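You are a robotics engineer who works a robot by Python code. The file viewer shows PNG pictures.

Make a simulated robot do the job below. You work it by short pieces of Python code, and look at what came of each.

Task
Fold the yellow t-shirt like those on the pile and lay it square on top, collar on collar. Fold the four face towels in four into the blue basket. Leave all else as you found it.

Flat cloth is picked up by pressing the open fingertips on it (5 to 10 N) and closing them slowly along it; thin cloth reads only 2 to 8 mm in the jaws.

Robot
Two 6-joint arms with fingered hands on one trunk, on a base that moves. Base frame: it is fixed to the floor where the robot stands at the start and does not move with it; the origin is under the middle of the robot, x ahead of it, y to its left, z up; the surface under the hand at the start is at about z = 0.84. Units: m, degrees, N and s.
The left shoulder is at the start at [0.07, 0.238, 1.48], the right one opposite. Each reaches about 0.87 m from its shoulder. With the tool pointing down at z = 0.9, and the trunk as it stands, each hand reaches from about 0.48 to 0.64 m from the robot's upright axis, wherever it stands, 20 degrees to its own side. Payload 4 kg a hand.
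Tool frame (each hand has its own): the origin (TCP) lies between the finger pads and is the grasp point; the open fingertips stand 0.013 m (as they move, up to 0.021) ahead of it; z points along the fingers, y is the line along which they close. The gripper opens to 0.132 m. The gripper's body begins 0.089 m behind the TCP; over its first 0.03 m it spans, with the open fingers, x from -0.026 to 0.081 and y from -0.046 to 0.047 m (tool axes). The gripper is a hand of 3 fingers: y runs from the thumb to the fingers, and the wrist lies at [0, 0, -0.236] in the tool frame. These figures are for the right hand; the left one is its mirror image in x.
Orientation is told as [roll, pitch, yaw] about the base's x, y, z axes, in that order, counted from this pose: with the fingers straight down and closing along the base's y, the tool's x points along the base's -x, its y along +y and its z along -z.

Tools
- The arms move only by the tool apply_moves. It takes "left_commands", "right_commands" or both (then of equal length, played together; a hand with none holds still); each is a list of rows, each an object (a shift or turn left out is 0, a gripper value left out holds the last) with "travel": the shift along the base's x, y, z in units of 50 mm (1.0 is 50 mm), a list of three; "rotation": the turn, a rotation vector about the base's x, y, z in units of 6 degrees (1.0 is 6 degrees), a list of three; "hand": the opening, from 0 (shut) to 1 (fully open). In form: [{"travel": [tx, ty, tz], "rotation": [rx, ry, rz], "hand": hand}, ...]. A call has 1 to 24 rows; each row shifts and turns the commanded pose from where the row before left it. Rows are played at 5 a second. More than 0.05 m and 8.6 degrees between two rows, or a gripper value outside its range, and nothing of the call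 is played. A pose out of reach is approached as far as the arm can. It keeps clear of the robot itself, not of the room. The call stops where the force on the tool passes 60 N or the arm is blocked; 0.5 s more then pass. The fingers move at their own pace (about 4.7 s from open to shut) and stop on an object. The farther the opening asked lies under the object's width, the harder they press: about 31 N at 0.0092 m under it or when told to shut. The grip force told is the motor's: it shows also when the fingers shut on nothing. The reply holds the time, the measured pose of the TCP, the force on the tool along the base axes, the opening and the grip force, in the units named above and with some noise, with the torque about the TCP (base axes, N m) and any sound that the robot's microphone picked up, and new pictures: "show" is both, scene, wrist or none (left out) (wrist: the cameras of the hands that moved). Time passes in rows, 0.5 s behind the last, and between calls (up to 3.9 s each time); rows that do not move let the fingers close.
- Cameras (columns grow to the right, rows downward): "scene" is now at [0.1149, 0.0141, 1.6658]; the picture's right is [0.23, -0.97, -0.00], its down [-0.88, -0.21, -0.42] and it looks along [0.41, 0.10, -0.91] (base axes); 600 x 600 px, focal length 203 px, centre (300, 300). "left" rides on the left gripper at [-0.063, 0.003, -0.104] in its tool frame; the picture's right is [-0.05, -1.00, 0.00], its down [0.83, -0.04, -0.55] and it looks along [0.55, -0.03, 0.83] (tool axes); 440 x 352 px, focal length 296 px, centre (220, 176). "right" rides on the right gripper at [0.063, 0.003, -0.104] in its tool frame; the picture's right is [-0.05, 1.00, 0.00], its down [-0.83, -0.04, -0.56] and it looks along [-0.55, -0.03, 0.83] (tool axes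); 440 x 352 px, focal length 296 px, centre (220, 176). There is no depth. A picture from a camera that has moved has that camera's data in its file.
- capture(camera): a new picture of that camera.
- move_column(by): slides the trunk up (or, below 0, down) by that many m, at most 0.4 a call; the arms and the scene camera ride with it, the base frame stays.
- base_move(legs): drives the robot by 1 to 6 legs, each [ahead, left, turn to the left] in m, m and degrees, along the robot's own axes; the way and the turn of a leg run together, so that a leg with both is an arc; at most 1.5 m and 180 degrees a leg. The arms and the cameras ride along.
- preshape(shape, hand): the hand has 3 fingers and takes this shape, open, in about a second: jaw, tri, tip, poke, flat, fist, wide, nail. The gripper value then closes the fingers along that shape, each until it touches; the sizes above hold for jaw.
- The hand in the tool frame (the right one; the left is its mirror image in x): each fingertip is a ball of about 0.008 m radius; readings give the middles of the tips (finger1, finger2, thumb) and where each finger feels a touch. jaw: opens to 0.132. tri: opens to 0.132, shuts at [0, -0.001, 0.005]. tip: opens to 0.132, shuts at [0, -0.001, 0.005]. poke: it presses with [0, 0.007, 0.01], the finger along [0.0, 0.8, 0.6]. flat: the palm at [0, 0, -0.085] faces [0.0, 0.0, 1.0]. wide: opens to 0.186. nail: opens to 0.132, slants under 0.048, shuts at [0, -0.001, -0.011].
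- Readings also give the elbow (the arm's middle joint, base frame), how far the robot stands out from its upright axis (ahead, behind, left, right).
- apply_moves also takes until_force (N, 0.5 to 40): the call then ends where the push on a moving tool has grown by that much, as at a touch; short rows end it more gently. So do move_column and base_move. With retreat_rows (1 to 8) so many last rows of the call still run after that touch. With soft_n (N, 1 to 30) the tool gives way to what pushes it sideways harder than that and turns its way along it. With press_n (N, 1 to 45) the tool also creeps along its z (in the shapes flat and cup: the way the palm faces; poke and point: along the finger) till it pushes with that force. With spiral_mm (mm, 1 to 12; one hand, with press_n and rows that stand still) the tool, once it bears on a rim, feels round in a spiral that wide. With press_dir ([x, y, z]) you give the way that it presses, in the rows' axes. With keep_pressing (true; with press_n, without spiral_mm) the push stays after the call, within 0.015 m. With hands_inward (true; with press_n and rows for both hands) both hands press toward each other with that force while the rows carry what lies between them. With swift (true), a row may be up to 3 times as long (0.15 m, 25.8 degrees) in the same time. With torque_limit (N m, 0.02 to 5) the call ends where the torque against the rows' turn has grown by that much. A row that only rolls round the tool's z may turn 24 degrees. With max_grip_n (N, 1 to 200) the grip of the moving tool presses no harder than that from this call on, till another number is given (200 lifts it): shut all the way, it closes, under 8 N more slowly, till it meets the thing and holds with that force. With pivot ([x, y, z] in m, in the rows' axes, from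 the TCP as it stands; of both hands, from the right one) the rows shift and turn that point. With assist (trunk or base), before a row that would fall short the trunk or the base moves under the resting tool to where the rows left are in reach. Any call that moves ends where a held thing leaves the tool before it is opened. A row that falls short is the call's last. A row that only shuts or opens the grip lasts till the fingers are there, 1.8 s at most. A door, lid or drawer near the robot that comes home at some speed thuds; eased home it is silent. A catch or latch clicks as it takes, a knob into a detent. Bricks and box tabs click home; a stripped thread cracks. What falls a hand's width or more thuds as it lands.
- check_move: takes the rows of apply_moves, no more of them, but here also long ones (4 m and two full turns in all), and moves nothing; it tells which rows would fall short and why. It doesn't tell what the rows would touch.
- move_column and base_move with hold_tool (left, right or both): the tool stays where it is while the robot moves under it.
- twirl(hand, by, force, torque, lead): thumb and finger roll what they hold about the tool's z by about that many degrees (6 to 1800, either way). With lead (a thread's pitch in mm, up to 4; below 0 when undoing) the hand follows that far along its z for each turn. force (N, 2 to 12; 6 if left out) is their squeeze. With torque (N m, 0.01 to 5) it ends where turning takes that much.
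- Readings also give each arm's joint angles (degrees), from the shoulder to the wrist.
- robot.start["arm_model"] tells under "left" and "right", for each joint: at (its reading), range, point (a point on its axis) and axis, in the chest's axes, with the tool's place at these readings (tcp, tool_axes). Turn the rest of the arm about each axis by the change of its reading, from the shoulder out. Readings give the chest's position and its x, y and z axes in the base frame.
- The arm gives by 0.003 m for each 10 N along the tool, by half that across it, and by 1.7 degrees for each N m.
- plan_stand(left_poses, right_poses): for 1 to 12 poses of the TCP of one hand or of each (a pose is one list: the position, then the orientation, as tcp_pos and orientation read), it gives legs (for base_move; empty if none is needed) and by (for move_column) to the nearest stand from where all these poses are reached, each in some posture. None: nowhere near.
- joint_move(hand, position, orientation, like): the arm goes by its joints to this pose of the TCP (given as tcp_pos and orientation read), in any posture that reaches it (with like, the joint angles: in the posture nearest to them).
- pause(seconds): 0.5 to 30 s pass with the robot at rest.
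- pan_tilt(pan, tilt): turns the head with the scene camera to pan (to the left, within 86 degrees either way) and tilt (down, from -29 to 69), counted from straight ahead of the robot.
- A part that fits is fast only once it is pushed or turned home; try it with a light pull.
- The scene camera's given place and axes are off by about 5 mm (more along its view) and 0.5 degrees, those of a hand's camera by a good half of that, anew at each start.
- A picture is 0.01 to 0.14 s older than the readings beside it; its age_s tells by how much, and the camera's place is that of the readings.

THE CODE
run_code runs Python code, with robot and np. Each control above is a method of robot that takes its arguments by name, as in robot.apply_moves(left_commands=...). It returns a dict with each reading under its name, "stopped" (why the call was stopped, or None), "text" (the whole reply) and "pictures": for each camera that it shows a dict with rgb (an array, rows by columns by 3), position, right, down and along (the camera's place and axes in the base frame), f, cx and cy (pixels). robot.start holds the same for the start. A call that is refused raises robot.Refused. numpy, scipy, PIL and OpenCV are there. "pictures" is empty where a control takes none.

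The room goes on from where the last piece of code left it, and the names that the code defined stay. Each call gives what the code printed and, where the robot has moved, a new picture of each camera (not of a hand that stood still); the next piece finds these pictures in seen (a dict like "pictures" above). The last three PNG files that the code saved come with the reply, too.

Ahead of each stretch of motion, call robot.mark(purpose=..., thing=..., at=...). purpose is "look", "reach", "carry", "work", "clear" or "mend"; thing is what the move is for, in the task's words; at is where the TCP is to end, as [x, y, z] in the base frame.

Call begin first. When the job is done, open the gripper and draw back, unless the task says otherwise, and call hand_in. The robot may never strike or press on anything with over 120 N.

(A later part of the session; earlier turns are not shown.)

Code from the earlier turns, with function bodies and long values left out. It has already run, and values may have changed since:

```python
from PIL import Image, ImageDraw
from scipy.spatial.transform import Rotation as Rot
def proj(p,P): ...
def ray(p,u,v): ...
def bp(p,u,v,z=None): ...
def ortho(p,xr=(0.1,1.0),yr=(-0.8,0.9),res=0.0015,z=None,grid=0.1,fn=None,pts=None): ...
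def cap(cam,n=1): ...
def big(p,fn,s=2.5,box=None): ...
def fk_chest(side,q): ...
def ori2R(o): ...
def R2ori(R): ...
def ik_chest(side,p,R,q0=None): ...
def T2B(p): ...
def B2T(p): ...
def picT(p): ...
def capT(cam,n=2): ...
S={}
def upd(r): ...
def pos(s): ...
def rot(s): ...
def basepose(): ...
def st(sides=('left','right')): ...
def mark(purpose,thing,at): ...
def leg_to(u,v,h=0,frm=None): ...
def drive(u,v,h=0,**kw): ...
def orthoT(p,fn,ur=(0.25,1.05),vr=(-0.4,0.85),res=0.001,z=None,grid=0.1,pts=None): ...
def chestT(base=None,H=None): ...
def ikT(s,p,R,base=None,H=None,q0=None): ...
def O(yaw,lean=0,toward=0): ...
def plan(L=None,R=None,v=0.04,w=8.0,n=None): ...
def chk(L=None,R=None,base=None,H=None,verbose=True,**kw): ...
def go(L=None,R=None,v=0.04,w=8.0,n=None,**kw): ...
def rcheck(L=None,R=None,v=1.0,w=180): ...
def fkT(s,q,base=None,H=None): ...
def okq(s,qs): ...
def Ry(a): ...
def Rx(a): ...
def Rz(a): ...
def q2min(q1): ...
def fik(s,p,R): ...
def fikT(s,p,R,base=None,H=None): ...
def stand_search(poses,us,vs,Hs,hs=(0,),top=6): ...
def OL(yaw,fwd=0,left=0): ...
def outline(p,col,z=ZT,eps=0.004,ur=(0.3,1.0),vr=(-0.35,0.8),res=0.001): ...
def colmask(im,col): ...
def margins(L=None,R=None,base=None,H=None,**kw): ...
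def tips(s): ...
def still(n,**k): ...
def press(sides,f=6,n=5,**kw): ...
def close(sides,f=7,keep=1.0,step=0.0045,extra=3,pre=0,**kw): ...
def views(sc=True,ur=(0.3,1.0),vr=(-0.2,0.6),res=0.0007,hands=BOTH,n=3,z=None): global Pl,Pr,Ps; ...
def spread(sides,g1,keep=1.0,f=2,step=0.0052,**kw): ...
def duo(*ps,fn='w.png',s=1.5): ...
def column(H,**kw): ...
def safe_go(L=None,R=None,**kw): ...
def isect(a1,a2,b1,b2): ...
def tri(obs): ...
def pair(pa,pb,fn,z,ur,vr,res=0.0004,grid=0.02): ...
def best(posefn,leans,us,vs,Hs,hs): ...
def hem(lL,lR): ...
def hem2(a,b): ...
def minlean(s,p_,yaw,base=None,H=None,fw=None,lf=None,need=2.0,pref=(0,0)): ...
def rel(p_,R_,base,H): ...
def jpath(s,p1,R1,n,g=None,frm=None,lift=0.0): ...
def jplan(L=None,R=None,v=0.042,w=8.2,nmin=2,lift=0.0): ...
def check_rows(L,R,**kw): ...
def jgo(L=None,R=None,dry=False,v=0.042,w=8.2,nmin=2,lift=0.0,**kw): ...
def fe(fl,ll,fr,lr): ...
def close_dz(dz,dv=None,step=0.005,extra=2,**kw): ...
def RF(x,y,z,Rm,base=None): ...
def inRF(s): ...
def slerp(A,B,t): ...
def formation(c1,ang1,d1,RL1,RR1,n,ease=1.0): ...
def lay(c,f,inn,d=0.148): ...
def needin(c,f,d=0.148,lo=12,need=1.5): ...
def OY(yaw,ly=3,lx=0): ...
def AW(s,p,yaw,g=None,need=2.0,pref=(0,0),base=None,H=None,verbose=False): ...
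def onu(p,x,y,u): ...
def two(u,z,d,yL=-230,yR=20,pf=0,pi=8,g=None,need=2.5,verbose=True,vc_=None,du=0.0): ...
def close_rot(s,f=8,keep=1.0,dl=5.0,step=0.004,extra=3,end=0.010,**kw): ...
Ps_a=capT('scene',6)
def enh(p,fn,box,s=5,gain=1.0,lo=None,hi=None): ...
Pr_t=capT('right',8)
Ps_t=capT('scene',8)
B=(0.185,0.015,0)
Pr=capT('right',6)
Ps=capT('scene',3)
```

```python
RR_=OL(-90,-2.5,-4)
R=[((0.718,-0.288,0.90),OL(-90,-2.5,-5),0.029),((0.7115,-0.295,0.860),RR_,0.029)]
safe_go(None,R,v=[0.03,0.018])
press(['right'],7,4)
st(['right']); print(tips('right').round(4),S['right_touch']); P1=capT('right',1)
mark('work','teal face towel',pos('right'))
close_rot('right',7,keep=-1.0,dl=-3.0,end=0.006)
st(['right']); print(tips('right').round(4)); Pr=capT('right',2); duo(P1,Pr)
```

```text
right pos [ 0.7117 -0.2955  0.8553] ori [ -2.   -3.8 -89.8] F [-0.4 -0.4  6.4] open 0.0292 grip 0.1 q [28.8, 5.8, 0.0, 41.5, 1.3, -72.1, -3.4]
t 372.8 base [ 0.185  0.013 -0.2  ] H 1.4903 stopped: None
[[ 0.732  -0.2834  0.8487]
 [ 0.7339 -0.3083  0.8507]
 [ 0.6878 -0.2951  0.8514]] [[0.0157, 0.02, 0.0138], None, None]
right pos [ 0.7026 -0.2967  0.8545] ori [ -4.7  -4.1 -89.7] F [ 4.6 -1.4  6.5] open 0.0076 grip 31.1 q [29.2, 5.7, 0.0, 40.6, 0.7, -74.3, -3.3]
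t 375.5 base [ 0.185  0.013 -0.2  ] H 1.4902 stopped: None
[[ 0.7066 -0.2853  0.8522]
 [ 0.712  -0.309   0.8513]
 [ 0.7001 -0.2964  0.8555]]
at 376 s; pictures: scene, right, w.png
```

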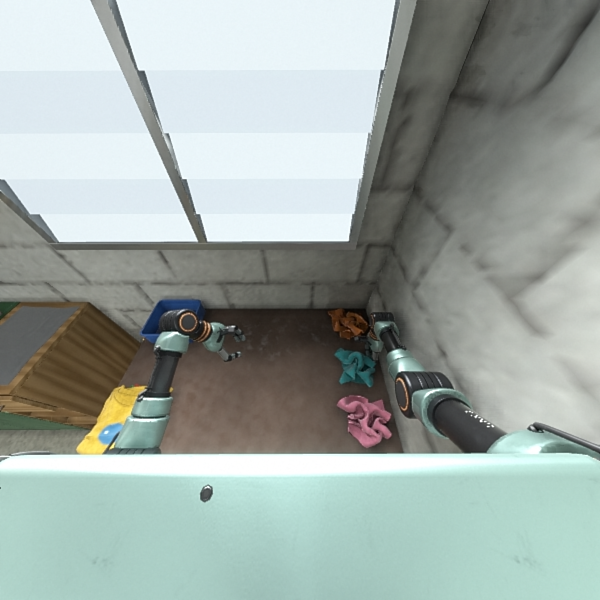

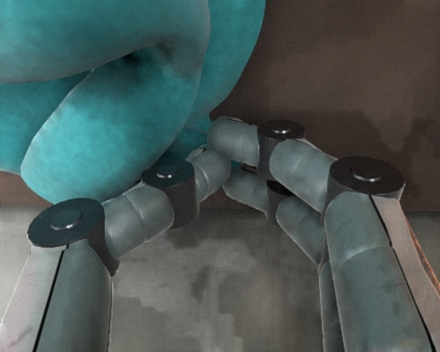

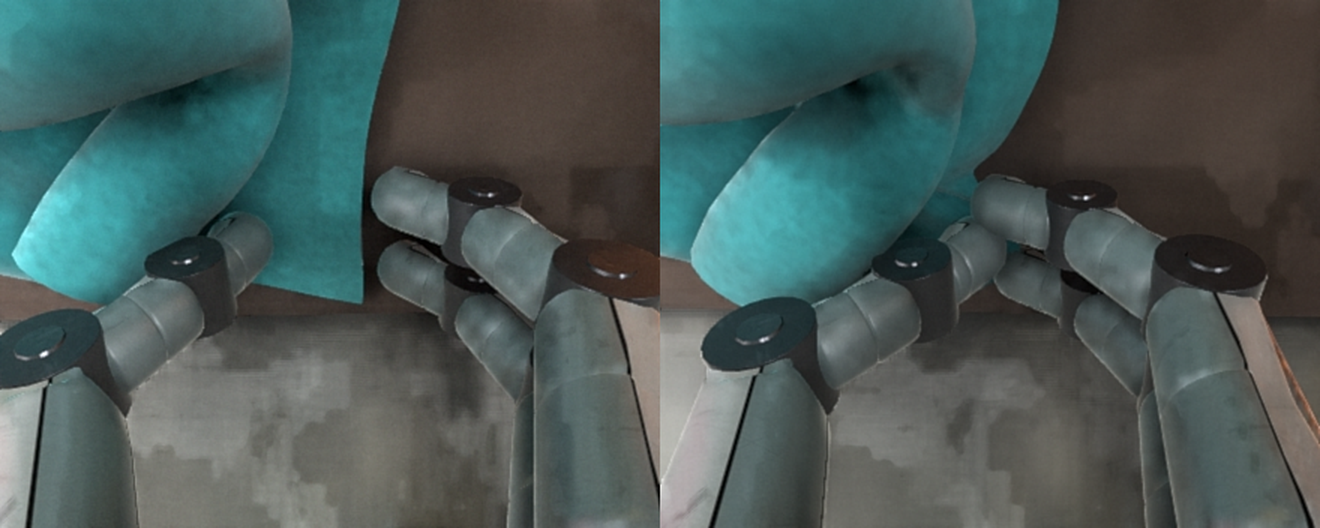

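```python
go(None,[(pos('right')+[0.004,0.004,0.025],None,None)],v=0.015)
st(['right']); Pr=capT('right',4); enh(Pr,'a.png',(0,0,440,260),3)
```

```text
right pos [ 0.7031 -0.2921  0.8759] ori [ -5.1  -4.  -89.7] F [ 0.4 -0.7 -0.1] open 0.003 grip 31.5 q [27.1, 5.5, 0.0, 48.3, 0.7, -80.2, -3.0]
t 376.4 base [ 0.185  0.013 -0.2  ] H 1.4901 stopped: None
at 377 s; pictures: scene, right, a.png
```

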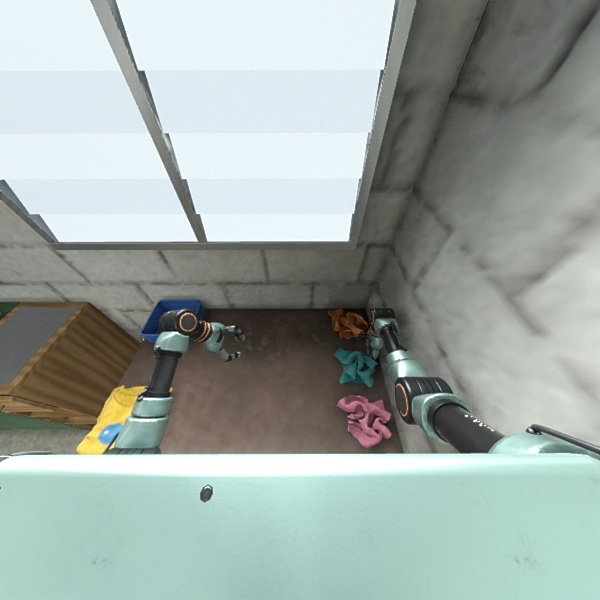

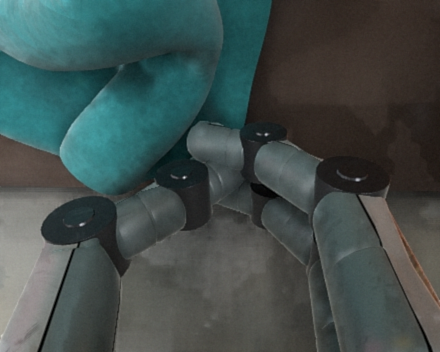

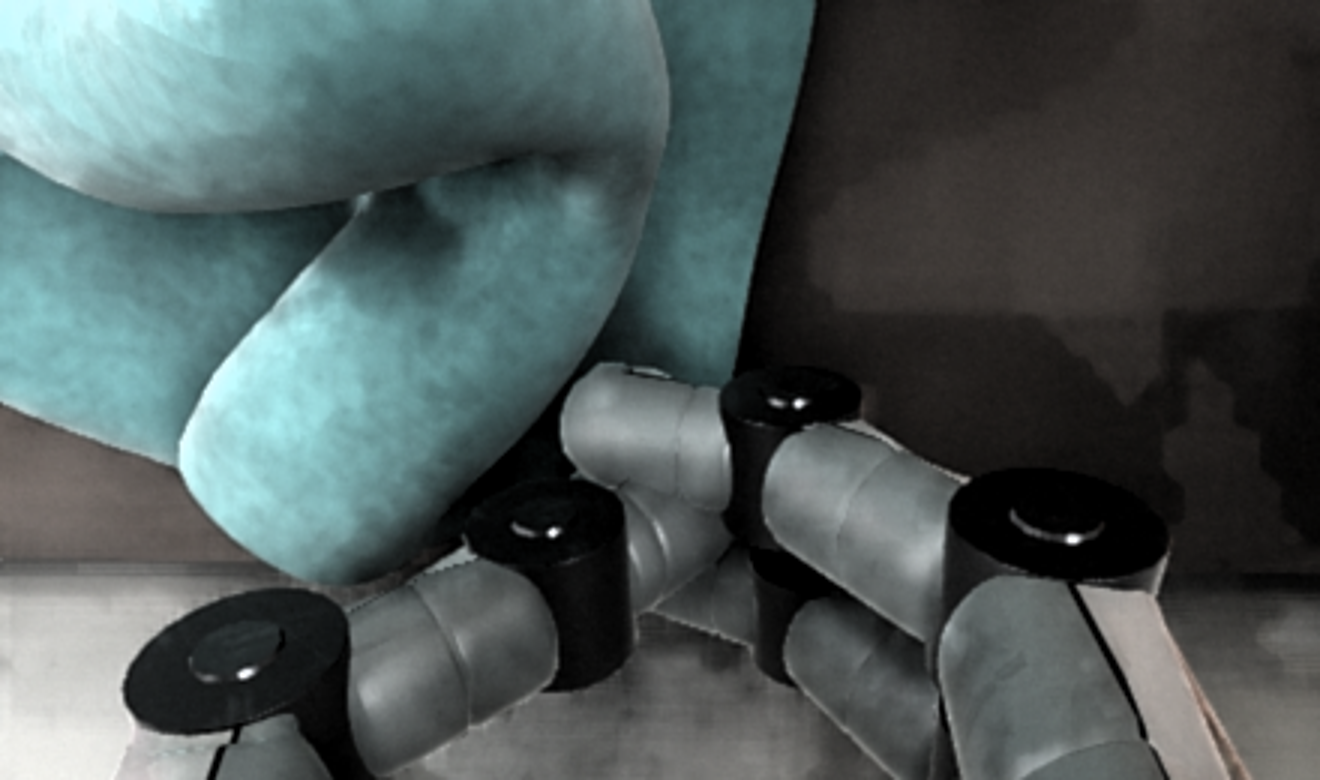

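```python
mark('mend','teal face towel',(0.71,-0.295,0.855))
go(None,[((0.712,-0.294,0.878),OL(-90,2.5,-3),0.034)],n=6)
st(['right']); Pr=capT('right',4); enh(Pr,'a.png',(0,0,440,260),3)
orthoT(Pr,'o0.png',ur=(0.64,0.76),vr=(-0.35,-0.22),res=0.0002,grid=0.01,z=0.844)
```

```text
right pos [ 0.712  -0.2942  0.8776] ori [  2.6  -3.  -90.1] F [-0.1 -0.5  0. ] open 0.0345 grip 0.0 q [21.3, 6.6, 0.0, 57.5, 3.4, -76.1, -3.0]
t 378.3 base [ 0.185  0.013 -0.2  ] H 1.4902 stopped: None
at 378 s; pictures: scene, right, a.png, o0.png
```

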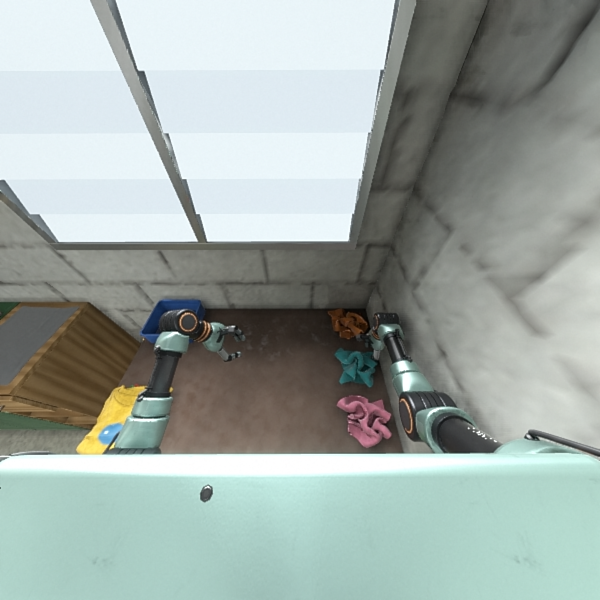

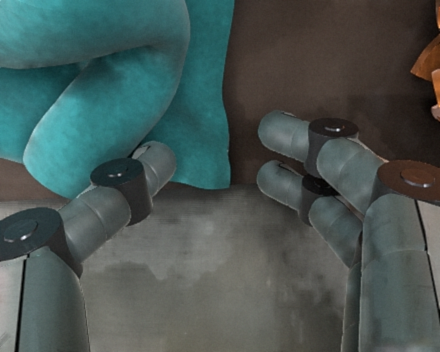

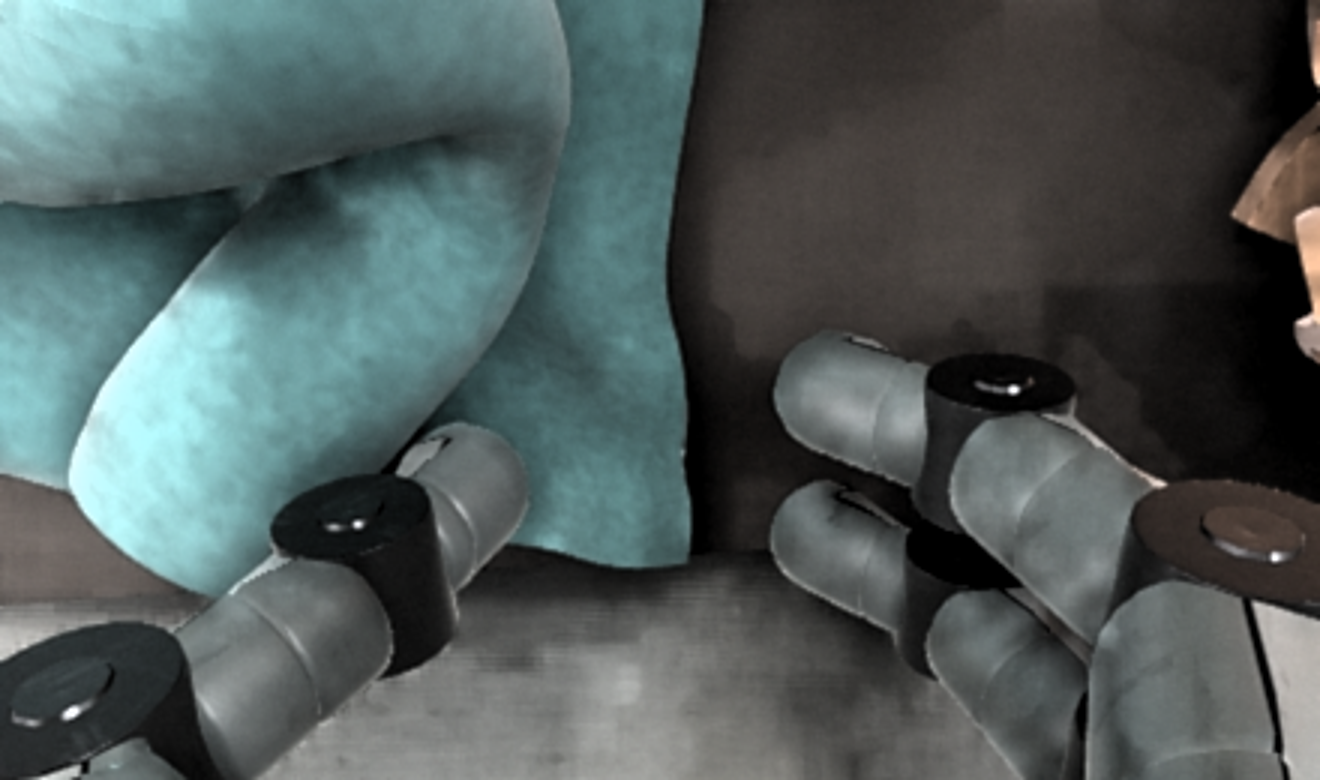

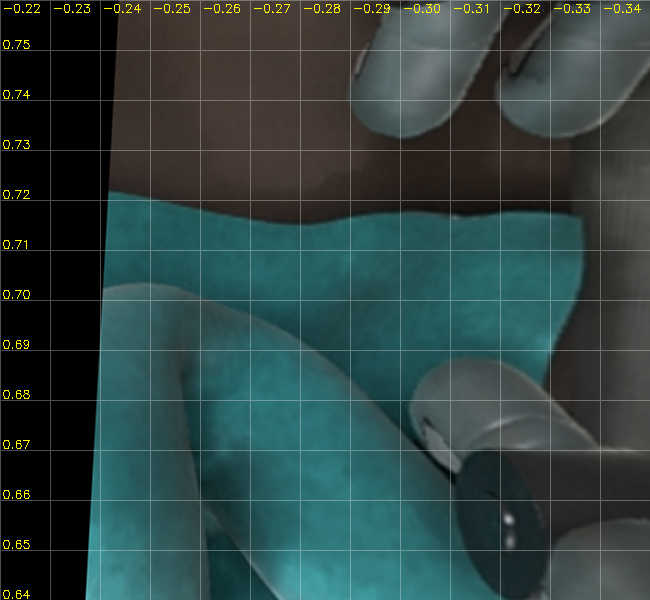

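```python
go(None,[((0.709,-0.296,0.859),OL(-90,2.5,-3),None)],v=0.015)
press(['right'],7,4)
st(['right']); print(tips('right').round(4),S['right_touch']); P1=capT('right',1)
if S['right_touch'][2] is not None or tips('right')[2,2]<tips('right')[0,2]+0.0005:
    close_rot('right',7,keep=-0.7,dl=1.5,end=0.006)
    st(['right']); print(tips('right').round(4))
Pr=capT('right',2); duo(P1,Pr)
```

```text
right pos [ 0.7089 -0.296   0.8569] ori [  2.1  -3.  -90.3] F [-1.1  1.2  7.2] open 0.035 grip 0.0 q [23.1, 6.6, 0.0, 50.6, 3.4, -71.6, -3.3]
t 380.7 base [ 0.185  0.013 -0.2  ] H 1.4902 stopped: None
[[ 0.7339 -0.2839  0.8522]
 [ 0.7339 -0.3082  0.8529]
 [ 0.6828 -0.2959  0.8524]] [[0.0157, 0.02, 0.0138], None, None]
right pos [ 0.7015 -0.2966  0.8543] ori [  4.3  -3.3 -90.3] F [ 2.3 -0.6  8.3] open 0.0012 grip 31.3 q [19.3, 6.7, 0.0, 55.7, 3.4, -70.7, -2.9]
t 383.3 base [ 0.185  0.013 -0.2  ] H 1.4902 stopped: None
[[ 0.7007 -0.2849  0.8533]
 [ 0.7061 -0.3094  0.8521]
 [ 0.702  -0.297   0.8565]]
at 384 s; pictures: scene, right, w.png
```

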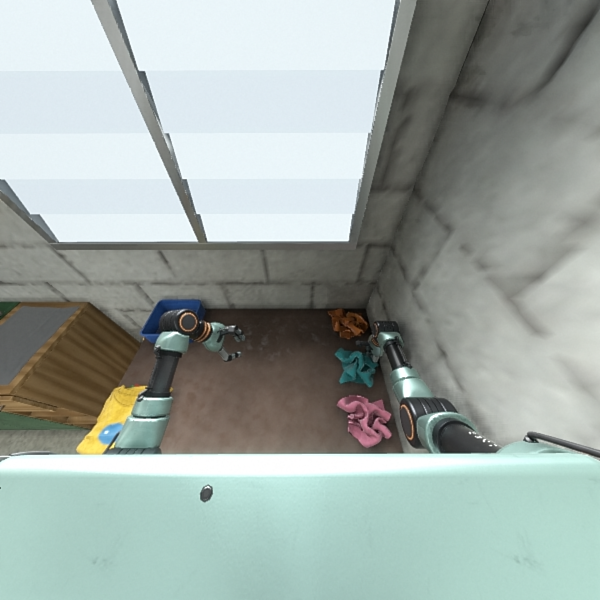

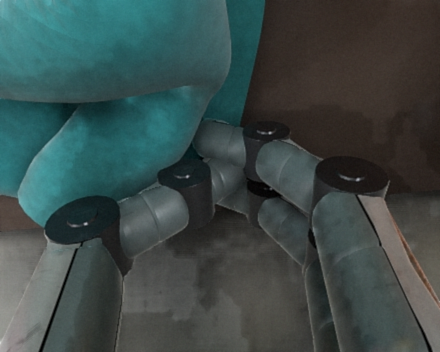

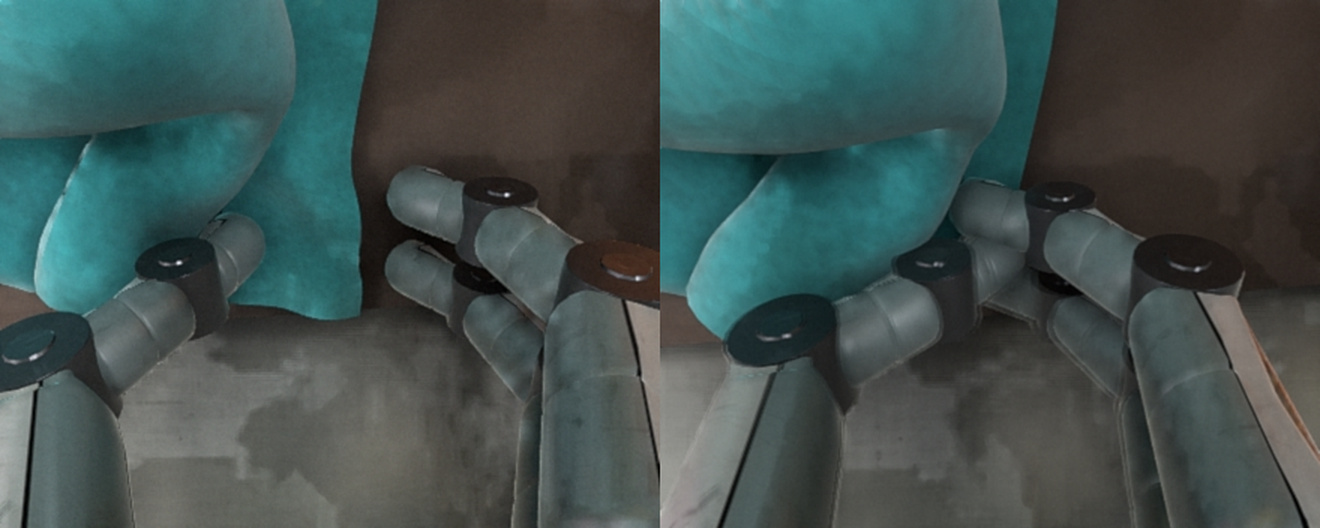

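```python
go(None,[((0.706,-0.296,0.875),OL(-85,2,-3.5),0.02)],n=3)
go(None,[((0.710,-0.296,0.875),OL(-82,1.5,-3.5),0.038)],n=3)
R=[((0.705,-0.297,0.865),OL(-82,1.5,-3.5),None),((0.686,-0.299,0.861),OL(-82,1.5,-3.5),None)]
safe_go(None,R,v=0.012)
S['right_touch']=None
press(['right'],8,4)
st(['right']); print(tips('right').round(4),S['right_touch']); Pr=capT('right',3); enh(Pr,'a.png',(0,0,440,260),3)
```

```text
right pos [ 0.6871 -0.2992  0.8566] ori [  0.6  -3.6 -82.1] F [-1.5 -0.4  8.8] open 0.0377 grip 0.0 q [18.9, 7.0, 0.0, 56.7, 3.4, -74.4, -11.0]
t 388.5 base [ 0.185  0.013 -0.2  ] H 1.4903 stopped: None
[[ 0.7113 -0.2836  0.8511]
 [ 0.7152 -0.3075  0.8524]
 [ 0.6589 -0.3033  0.8521]] None
at 388 s; pictures: scene, right, a.png
```

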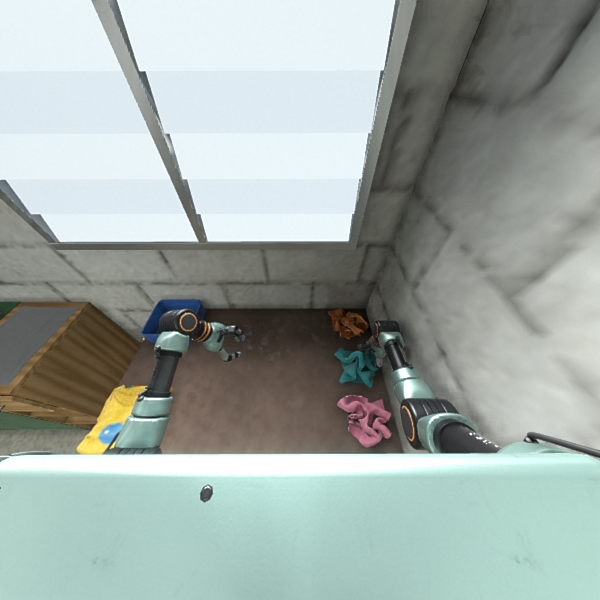

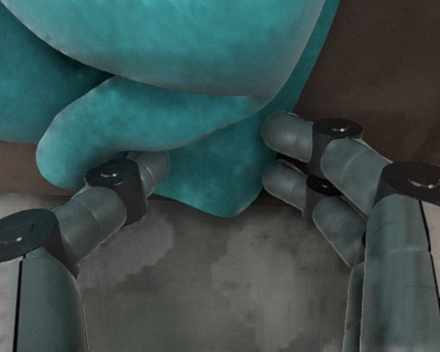

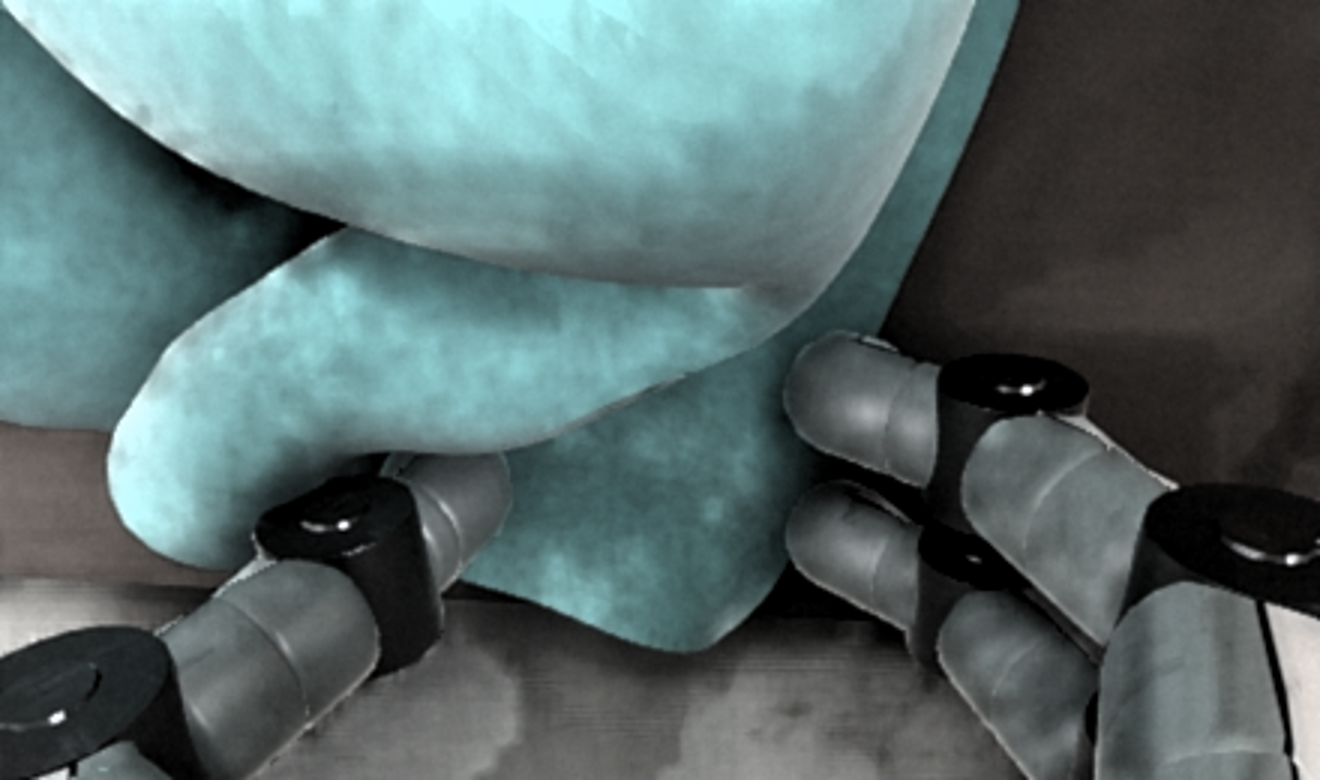

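```python
P1=Pr
close(['right'],8,keep=0.0,extra=3)
st(['right']); print(tips('right').round(4))
Pr=capT('right',3); enh(Pr,'a.png',(0,0,440,260),3)
```

```text
right pos [ 0.6896 -0.2988  0.854 ] ori [  1.2  -3.6 -82.1] F [3.4 0.4 7.8] open 0.0124 grip 30.7 q [18.9, 7.0, 0.0, 56.3, 3.5, -73.4, -11.1]
t 393.0 base [ 0.185  0.013 -0.2  ] H 1.4902 stopped: None
[[ 0.6993 -0.2861  0.8508]
 [ 0.701  -0.3093  0.8526]
 [ 0.6821 -0.2999  0.8519]]
at 393 s; pictures: scene, right, a.png
```

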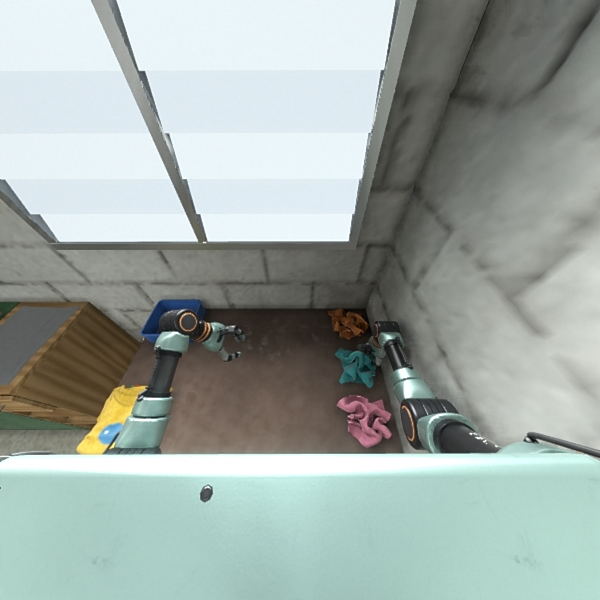

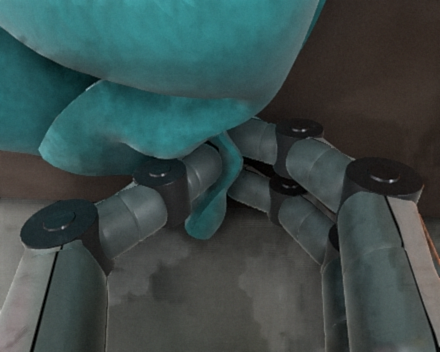

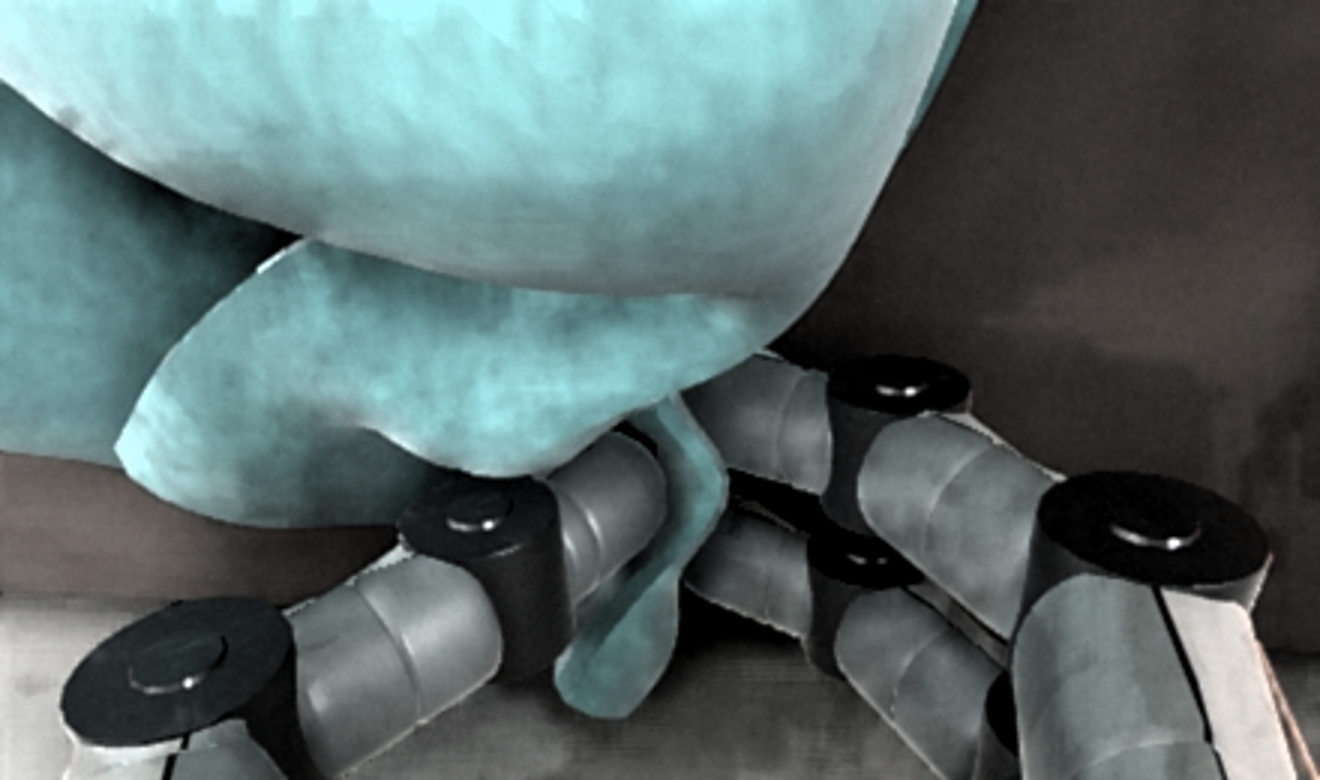

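```python
R=[((0.692,-0.29,0.895),OL(-85,2,-3),None),AW('right',(0.70,-0.24,1.0),-90,pref=(4,2),verbose=True),AW('right',(0.725,-0.16,1.12),-90,pref=(14,12),verbose=True),AW('right',(0.75,-0.10,1.225),-90,pref=(24,22),verbose=True)]
print(rcheck(None,R)['text'],margins(None,R))
mark('carry','teal face towel',(0.66,0.13,1.225))
safe_go(None,R,v=[0.02,0.035,0.04,0.04])
st(['right'])
drive(0.10,0.245,0)
st(); Ps=capT('scene',4); big(Ps,'a.png',7,box=(270,240,390,380)); Pr=capT('right',2); Pl=capT('left',2); duo(Pl,Pr)
```

```text
right [ 0.7  -0.24  1.  ] -90 4 2
right [ 0.725 -0.16   1.12 ] -90 14 12
right [ 0.75  -0.1    1.225] -90 24 22
every row is in reach
right fingertips at the last pose, as now bent (base frame): [[0.71, -0.277, 1.227], [0.706, -0.299, 1.218], [0.692, -0.283, 1.218]] {'right': (2.4, 12, 13)}
right pos [ 0.7473 -0.0999  1.2214] ori [ 24.8  21.1 -85. ] F [-1.6  0.5  0.8] open 0.0115 grip 31.3 q [24.8, -9.0, 0.0, 111.6, 13.2, -111.1, 9.2]
t 396.6 base [ 0.185  0.013 -0.2  ] H 1.4902 stopped: None
left pos [0.5614 0.4704 1.0419] ori [ 10.9 -24.9 -92. ] F [0.4 0.3 0.5] open 0.0384 grip 0.0 q [2.6, 17.5, 0.0, 105.5, 42.2, -93.8, 9.4]
right pos [0.6606 0.1366 1.2211] ori [ 24.8  21.  -84.7] F [-1.   0.5  0.2] open 0.0115 grip 31.3 q [24.7, -8.9, 0.0, 111.7, 13.3, -111.1, 9.3]
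t 399.4 base [0.094 0.25  0.4  ] H 1.4902 stopped: None
at 404 s; pictures: scene, right, left, a.png, w.png
```

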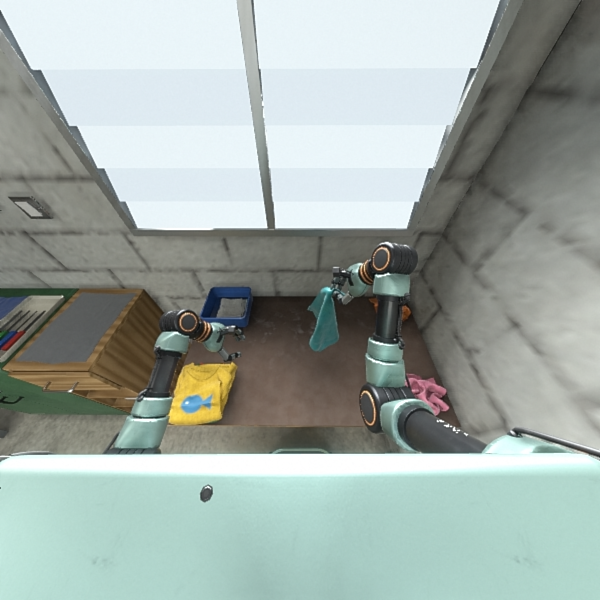

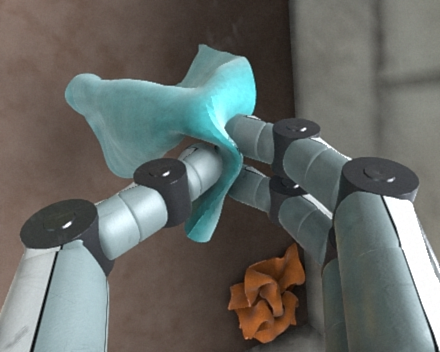

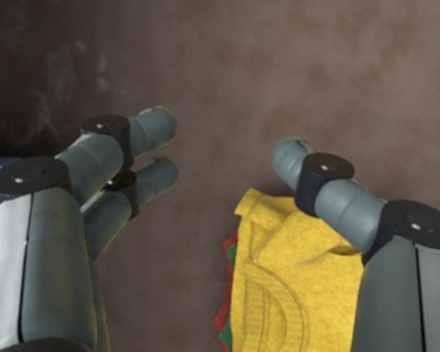

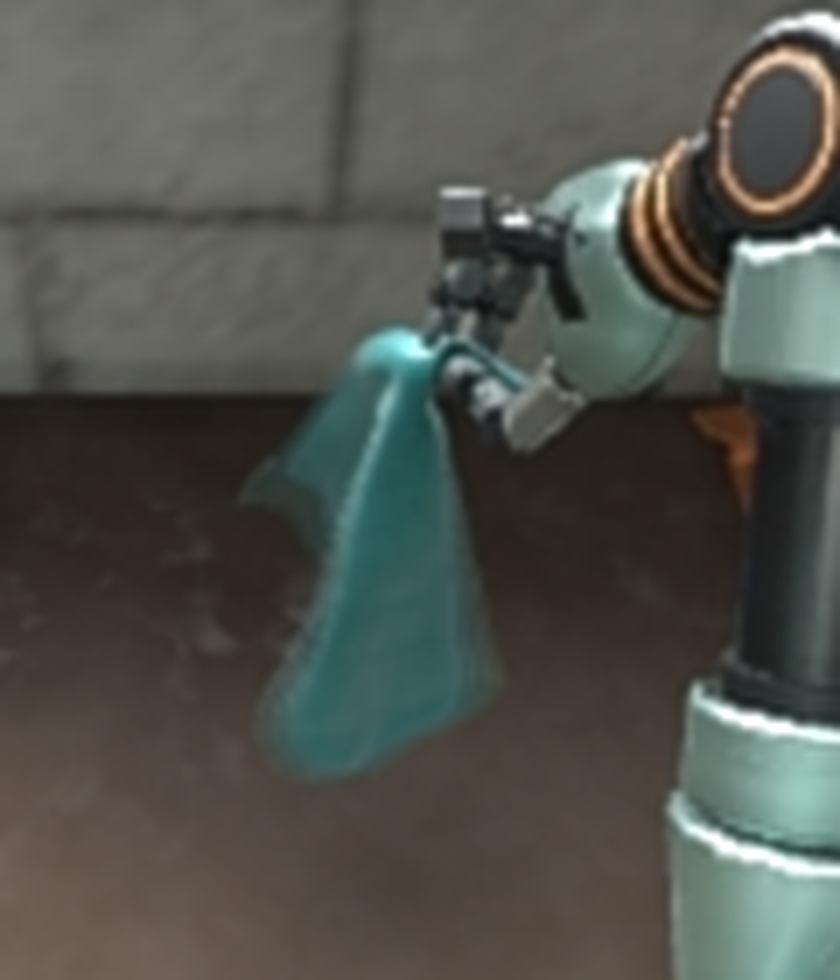

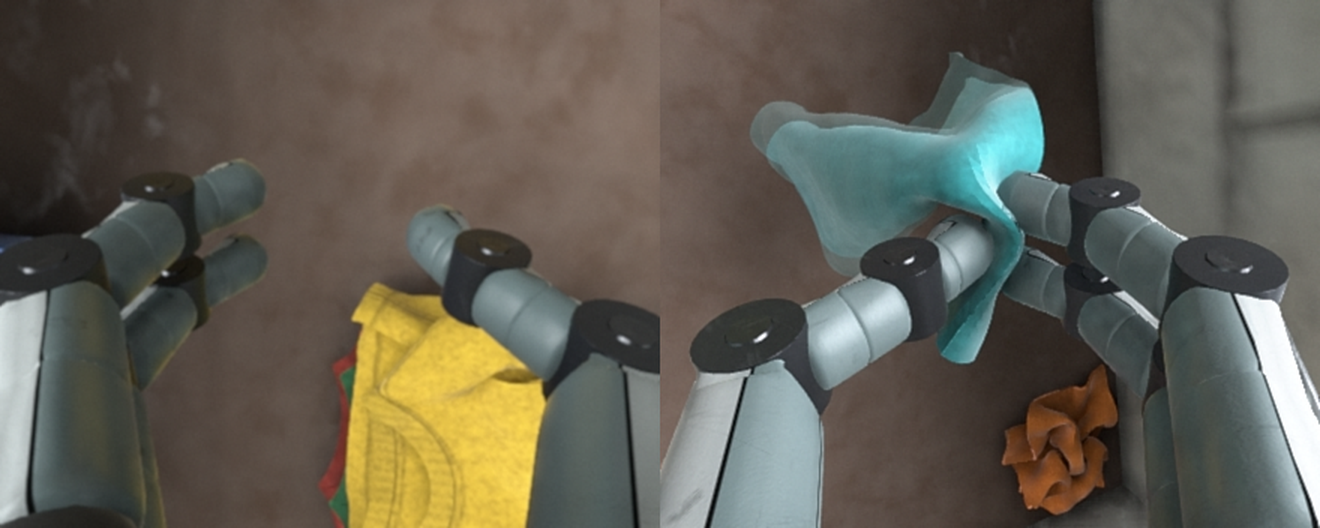

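```python
Ps=capT('scene',1); Pr=capT('right',1)
enh(Ps,'a.png',(290,270,360,360),11); enh(Pr,'b.png',(40,20,300,260),4)
print(S['time_s'])
```

```text
399.4
at 406 s; pictures: a.png, b.png
```

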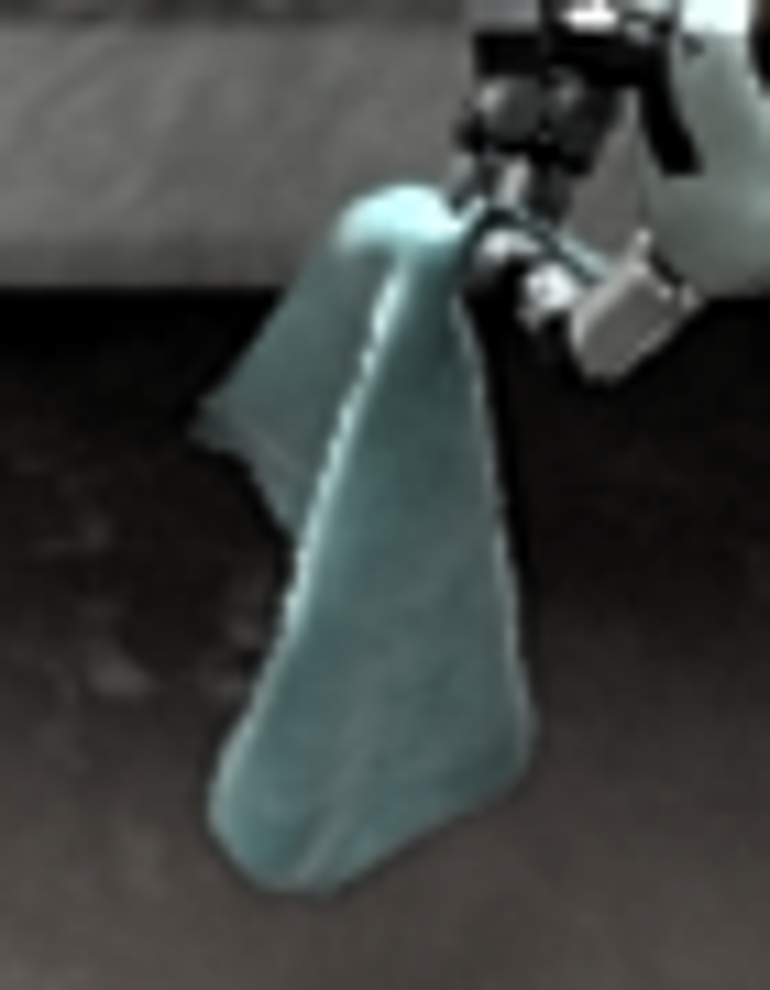

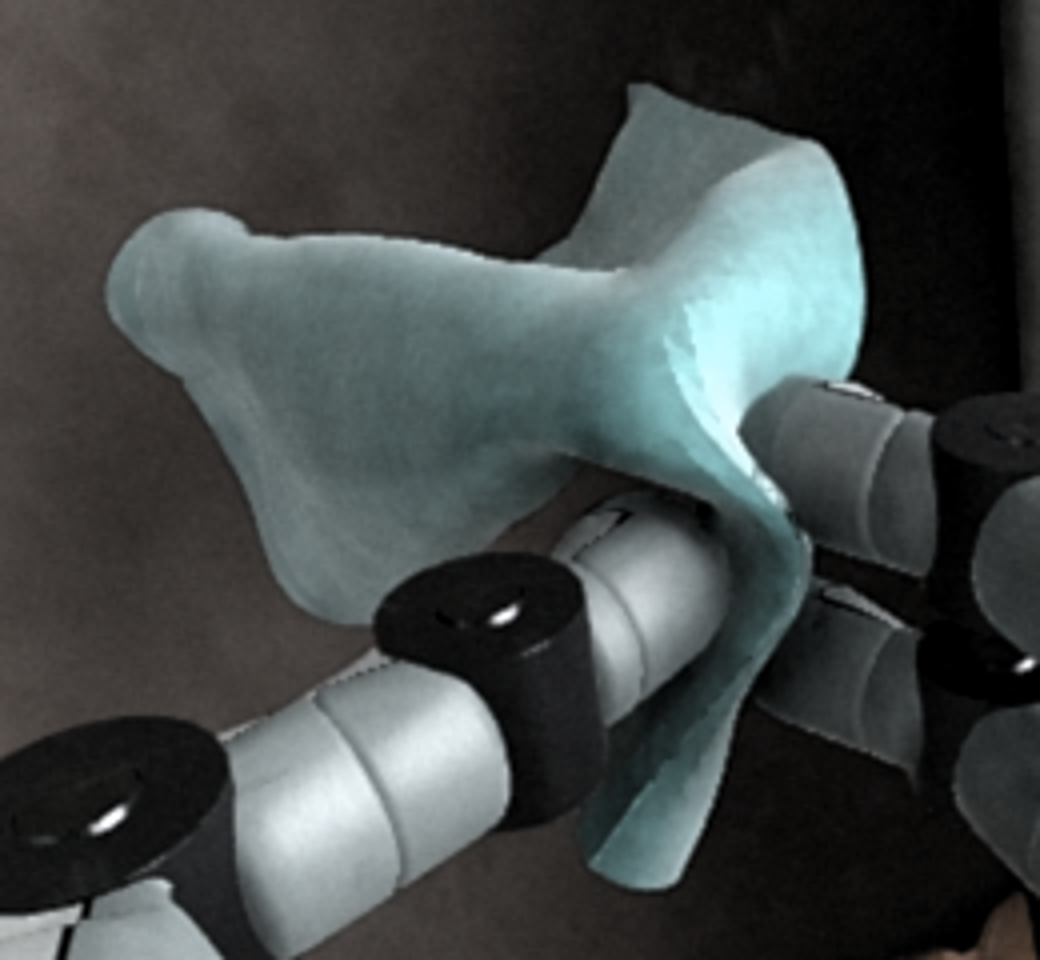

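```python
C,err=tri([(Ps,(307.3,308.6)),(Pr,(198.75,41.25))]); print(C,err, np.linalg.norm(C-pos('right')))
print('next on lower edge',tri([(Ps,(316.5,319)),(Pr,(181,80))]))
print('shoulder of top edge',tri([(Ps,(321,289)),(Pr,(243,56))]))
print('near flute',tri([(Ps,(312,347)),(Pr,(70,88))]))
def OZ(z,y):
    "tool z and (about) tool y, table frame"
    z=np.array(z,float); z/=np.linalg.norm(z); y=np.array(y,float); y-=z*(y@z); y/=np.linalg.norm(y)
    return np.stack([np.cross(y,z),y,z],1)
def OA(az,el,roll=0,flip=False):
    "fingers point to azimuth az, el degrees below the horizon; closing axis level (fingers on the left of the pointing way), then rolled"
    a,e=np.radians([az,el]); z=np.array([np.cos(a)*np.cos(e),np.sin(a)*np.cos(e),-np.sin(e)]); y=np.array([-np.sin(a),np.cos(a),0])*(-1 if flip else 1)
    return Rot.from_rotvec(z*np.radians(roll)).as_matrix()@OZ(z,y)
for az in (-30,-45,-60,-75,-90):
    print(az,[(el,round(fikT('left',C,OA(az,el))[1],1)) for el in (10,25,40,55)])
```

```text
[0.7187 0.2217 1.0531] [0.5, 2.2] 0.19707370876748495
next on lower edge (array([0.7063, 0.1882, 1.0049]), [1.2, 4.5])
shoulder of top edge (array([0.6886, 0.1805, 1.1994]), [0.7, 5.3])
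near flute (array([0.5968, 0.2009, 0.9646]), [0.9, 3.4])
-30 [(10, np.float64(-10.6)), (25, np.float64(-14.4)), (40, np.float64(-17.5)), (55, np.float64(-18.8))]
-45 [(10, np.float64(-3.4)), (25, np.float64(-6.7)), (40, np.float64(-10.5)), (55, np.float64(-12.7))]
-60 [(10, np.float64(2.4)), (25, np.float64(-0.7)), (40, np.float64(-4.0)), (55, np.float64(-6.4))]
-75 [(10, np.float64(3.6)), (25, np.float64(6.8)), (40, np.float64(3.0)), (55, np.float64(-0.9))]
-90 [(10, np.float64(-32.0)), (25, np.float64(-16.4)), (40, np.float64(5.9)), (55, np.float64(3.9))]
at 406 s; pictures: none, as the robot has not moved
```

```python
Rz=lambda a: Rot.from_euler('z',a,degrees=True).as_matrix()
pr=pos('right'); Rr=Rz(35)@rot('right'); print(fikT('right',pr,Rr)[:2])
Cn=pr+Rz(35)@(C-pr); print(Cn)
RL_=OA(-75,16); pl=Cn-RL_[:,2]*0.06+[0,0,0.003]
print(pl,fikT('left',pl,RL_)[:2],fikT('left',Cn+RL_[:,2]*0.02,RL_)[:2])
L=[(pl,RL_,0.04)]; R=[(pr,Rr,None)]
print(check_rows(L,R,n=10),margins(L,R,n=10))
```

```text
(array([  34.44462436,    0.22687071,    0.        ,   95.00519922,
         35.79446117, -116.88016086,  -15.33317391]), np.float64(-1.8801608589728858))
[0.65939518 0.23964425 1.0531    ]
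[0.64446761 0.2953547  1.07263824] (array([ 1.45116003e+01,  3.18327792e+00,  0.00000000e+00,  7.16882349e+01,
        7.74769397e+01, -7.59313886e+01,  2.95591377e-03]), np.float64(12.414672926172178)) (array([ 20.10299422,  -5.58961614,   0.        ,  58.8831901 ,
        71.33838932, -70.3653859 ,  -6.16141476]), np.float64(3.741282122635007))
right hand would fall short: row 9 (row 9: joint 5 at its end (1 is at the shoulder); short by 0.001 m and 4.0 degrees; no clear posture reaches the last pose from here; it does with the base 0.0 m ahead and 0.1 to the left; it does with the tool turned by [13.0, 4.0, 6.0] degrees about the base axes; with assist the robot looks for a place from which the rows are in reach)
left fingertips at the last pose, as now bent (base frame): [[0.726, 0.114, 1.083], [0.726, 0.12, 1.06], [0.669, 0.118, 1.072]]
right fingertips at the last pose, as now bent (base frame): [[0.679, -0.021, 1.226], [0.688, -0.042, 1.218], [0.667, -0.037, 1.218]] {'left': (12.4, 9, 10), 'right': (-1.9, 9, 10)}
at 406 s; pictures: scene
```

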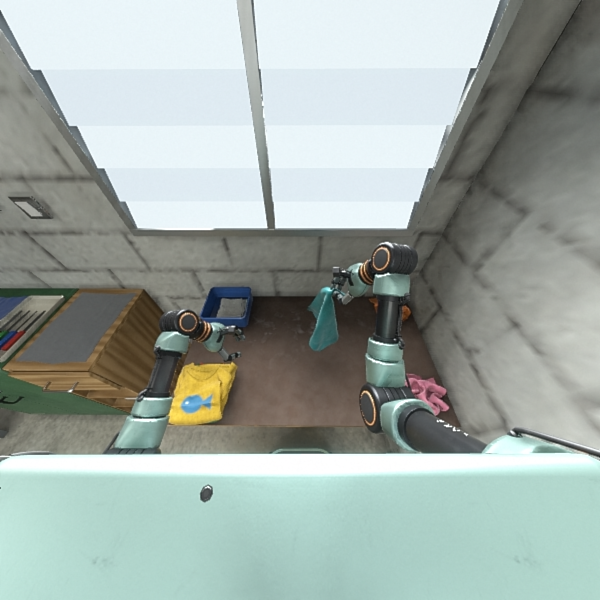

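```python
dz=np.array([0,0,-0.036])
L=[(pl+dz,RL_,0.04)]; R=[(pr+dz,Rr,None)]
print(check_rows(L,R,n=10),margins(L,R,n=10))
mark('reach','teal face towel',Cn+dz)
safe_go(L,R,n=10)
st()
```

```text
every row is in reach
left fingertips at the last pose, as now bent (base frame): [[0.726, 0.114, 1.047], [0.726, 0.12, 1.024], [0.669, 0.118, 1.036]]
right fingertips at the last pose, as now bent (base frame): [[0.679, -0.021, 1.19], [0.688, -0.042, 1.182], [0.667, -0.037, 1.182]] {'left': (12.2, 9, 10), 'right': (2.3, 9, 10)}
left pos [0.6445 0.2939 1.037 ] ori [  0.3 -74.1 -75.4] F [0.5 0.2 0.5] open 0.0384 grip 0.1 q [15.3, 3.0, 0.0, 64.3, 79.1, -74.5, -6.8]
right pos [0.6606 0.1346 1.1853] ori [ 24.6  21.1 -49.7] F [-0.4  0.9  0.8] open 0.0115 grip 31.3 q [30.7, 0.2, 0.0, 94.5, 34.6, -113.5, -18.1]
t 408.2 base [0.094 0.25  0.4  ] H 1.4902 stopped: None
at 409 s; pictures: scene, right, left
```

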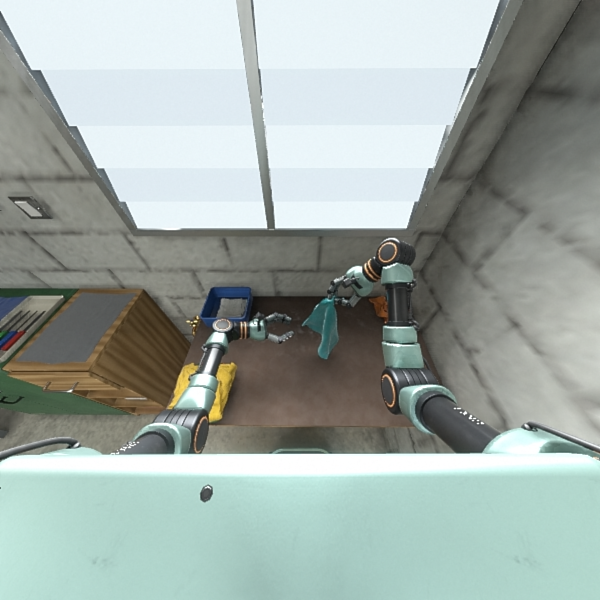

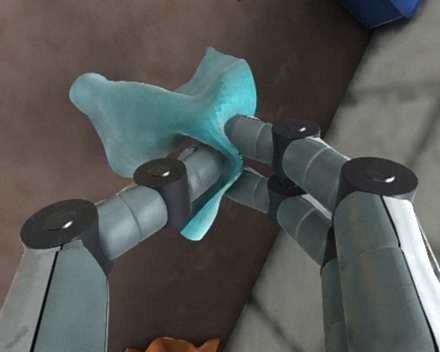

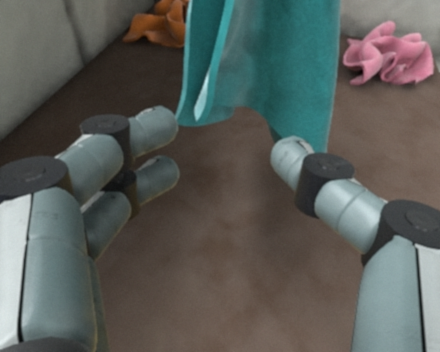

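```python
Ps=capT('scene',1); Pr=capT('right',1); Pl=capT('left',1)
enh(Ps,'a.png',(270,280,360,370),9); enh(Pl,'b.png',(120,0,360,200),4); enh(Pr,'c.png',(150,20,300,140),5)
print([proj(p,Cn+dz)[0].round(0) for p in (Ps,Pl,Pr)])
```

```text
[array([303., 327.]), array([220., 116.]), array([202.,  39.])]
at 413 s; pictures: a.png, b.png, c.png
```

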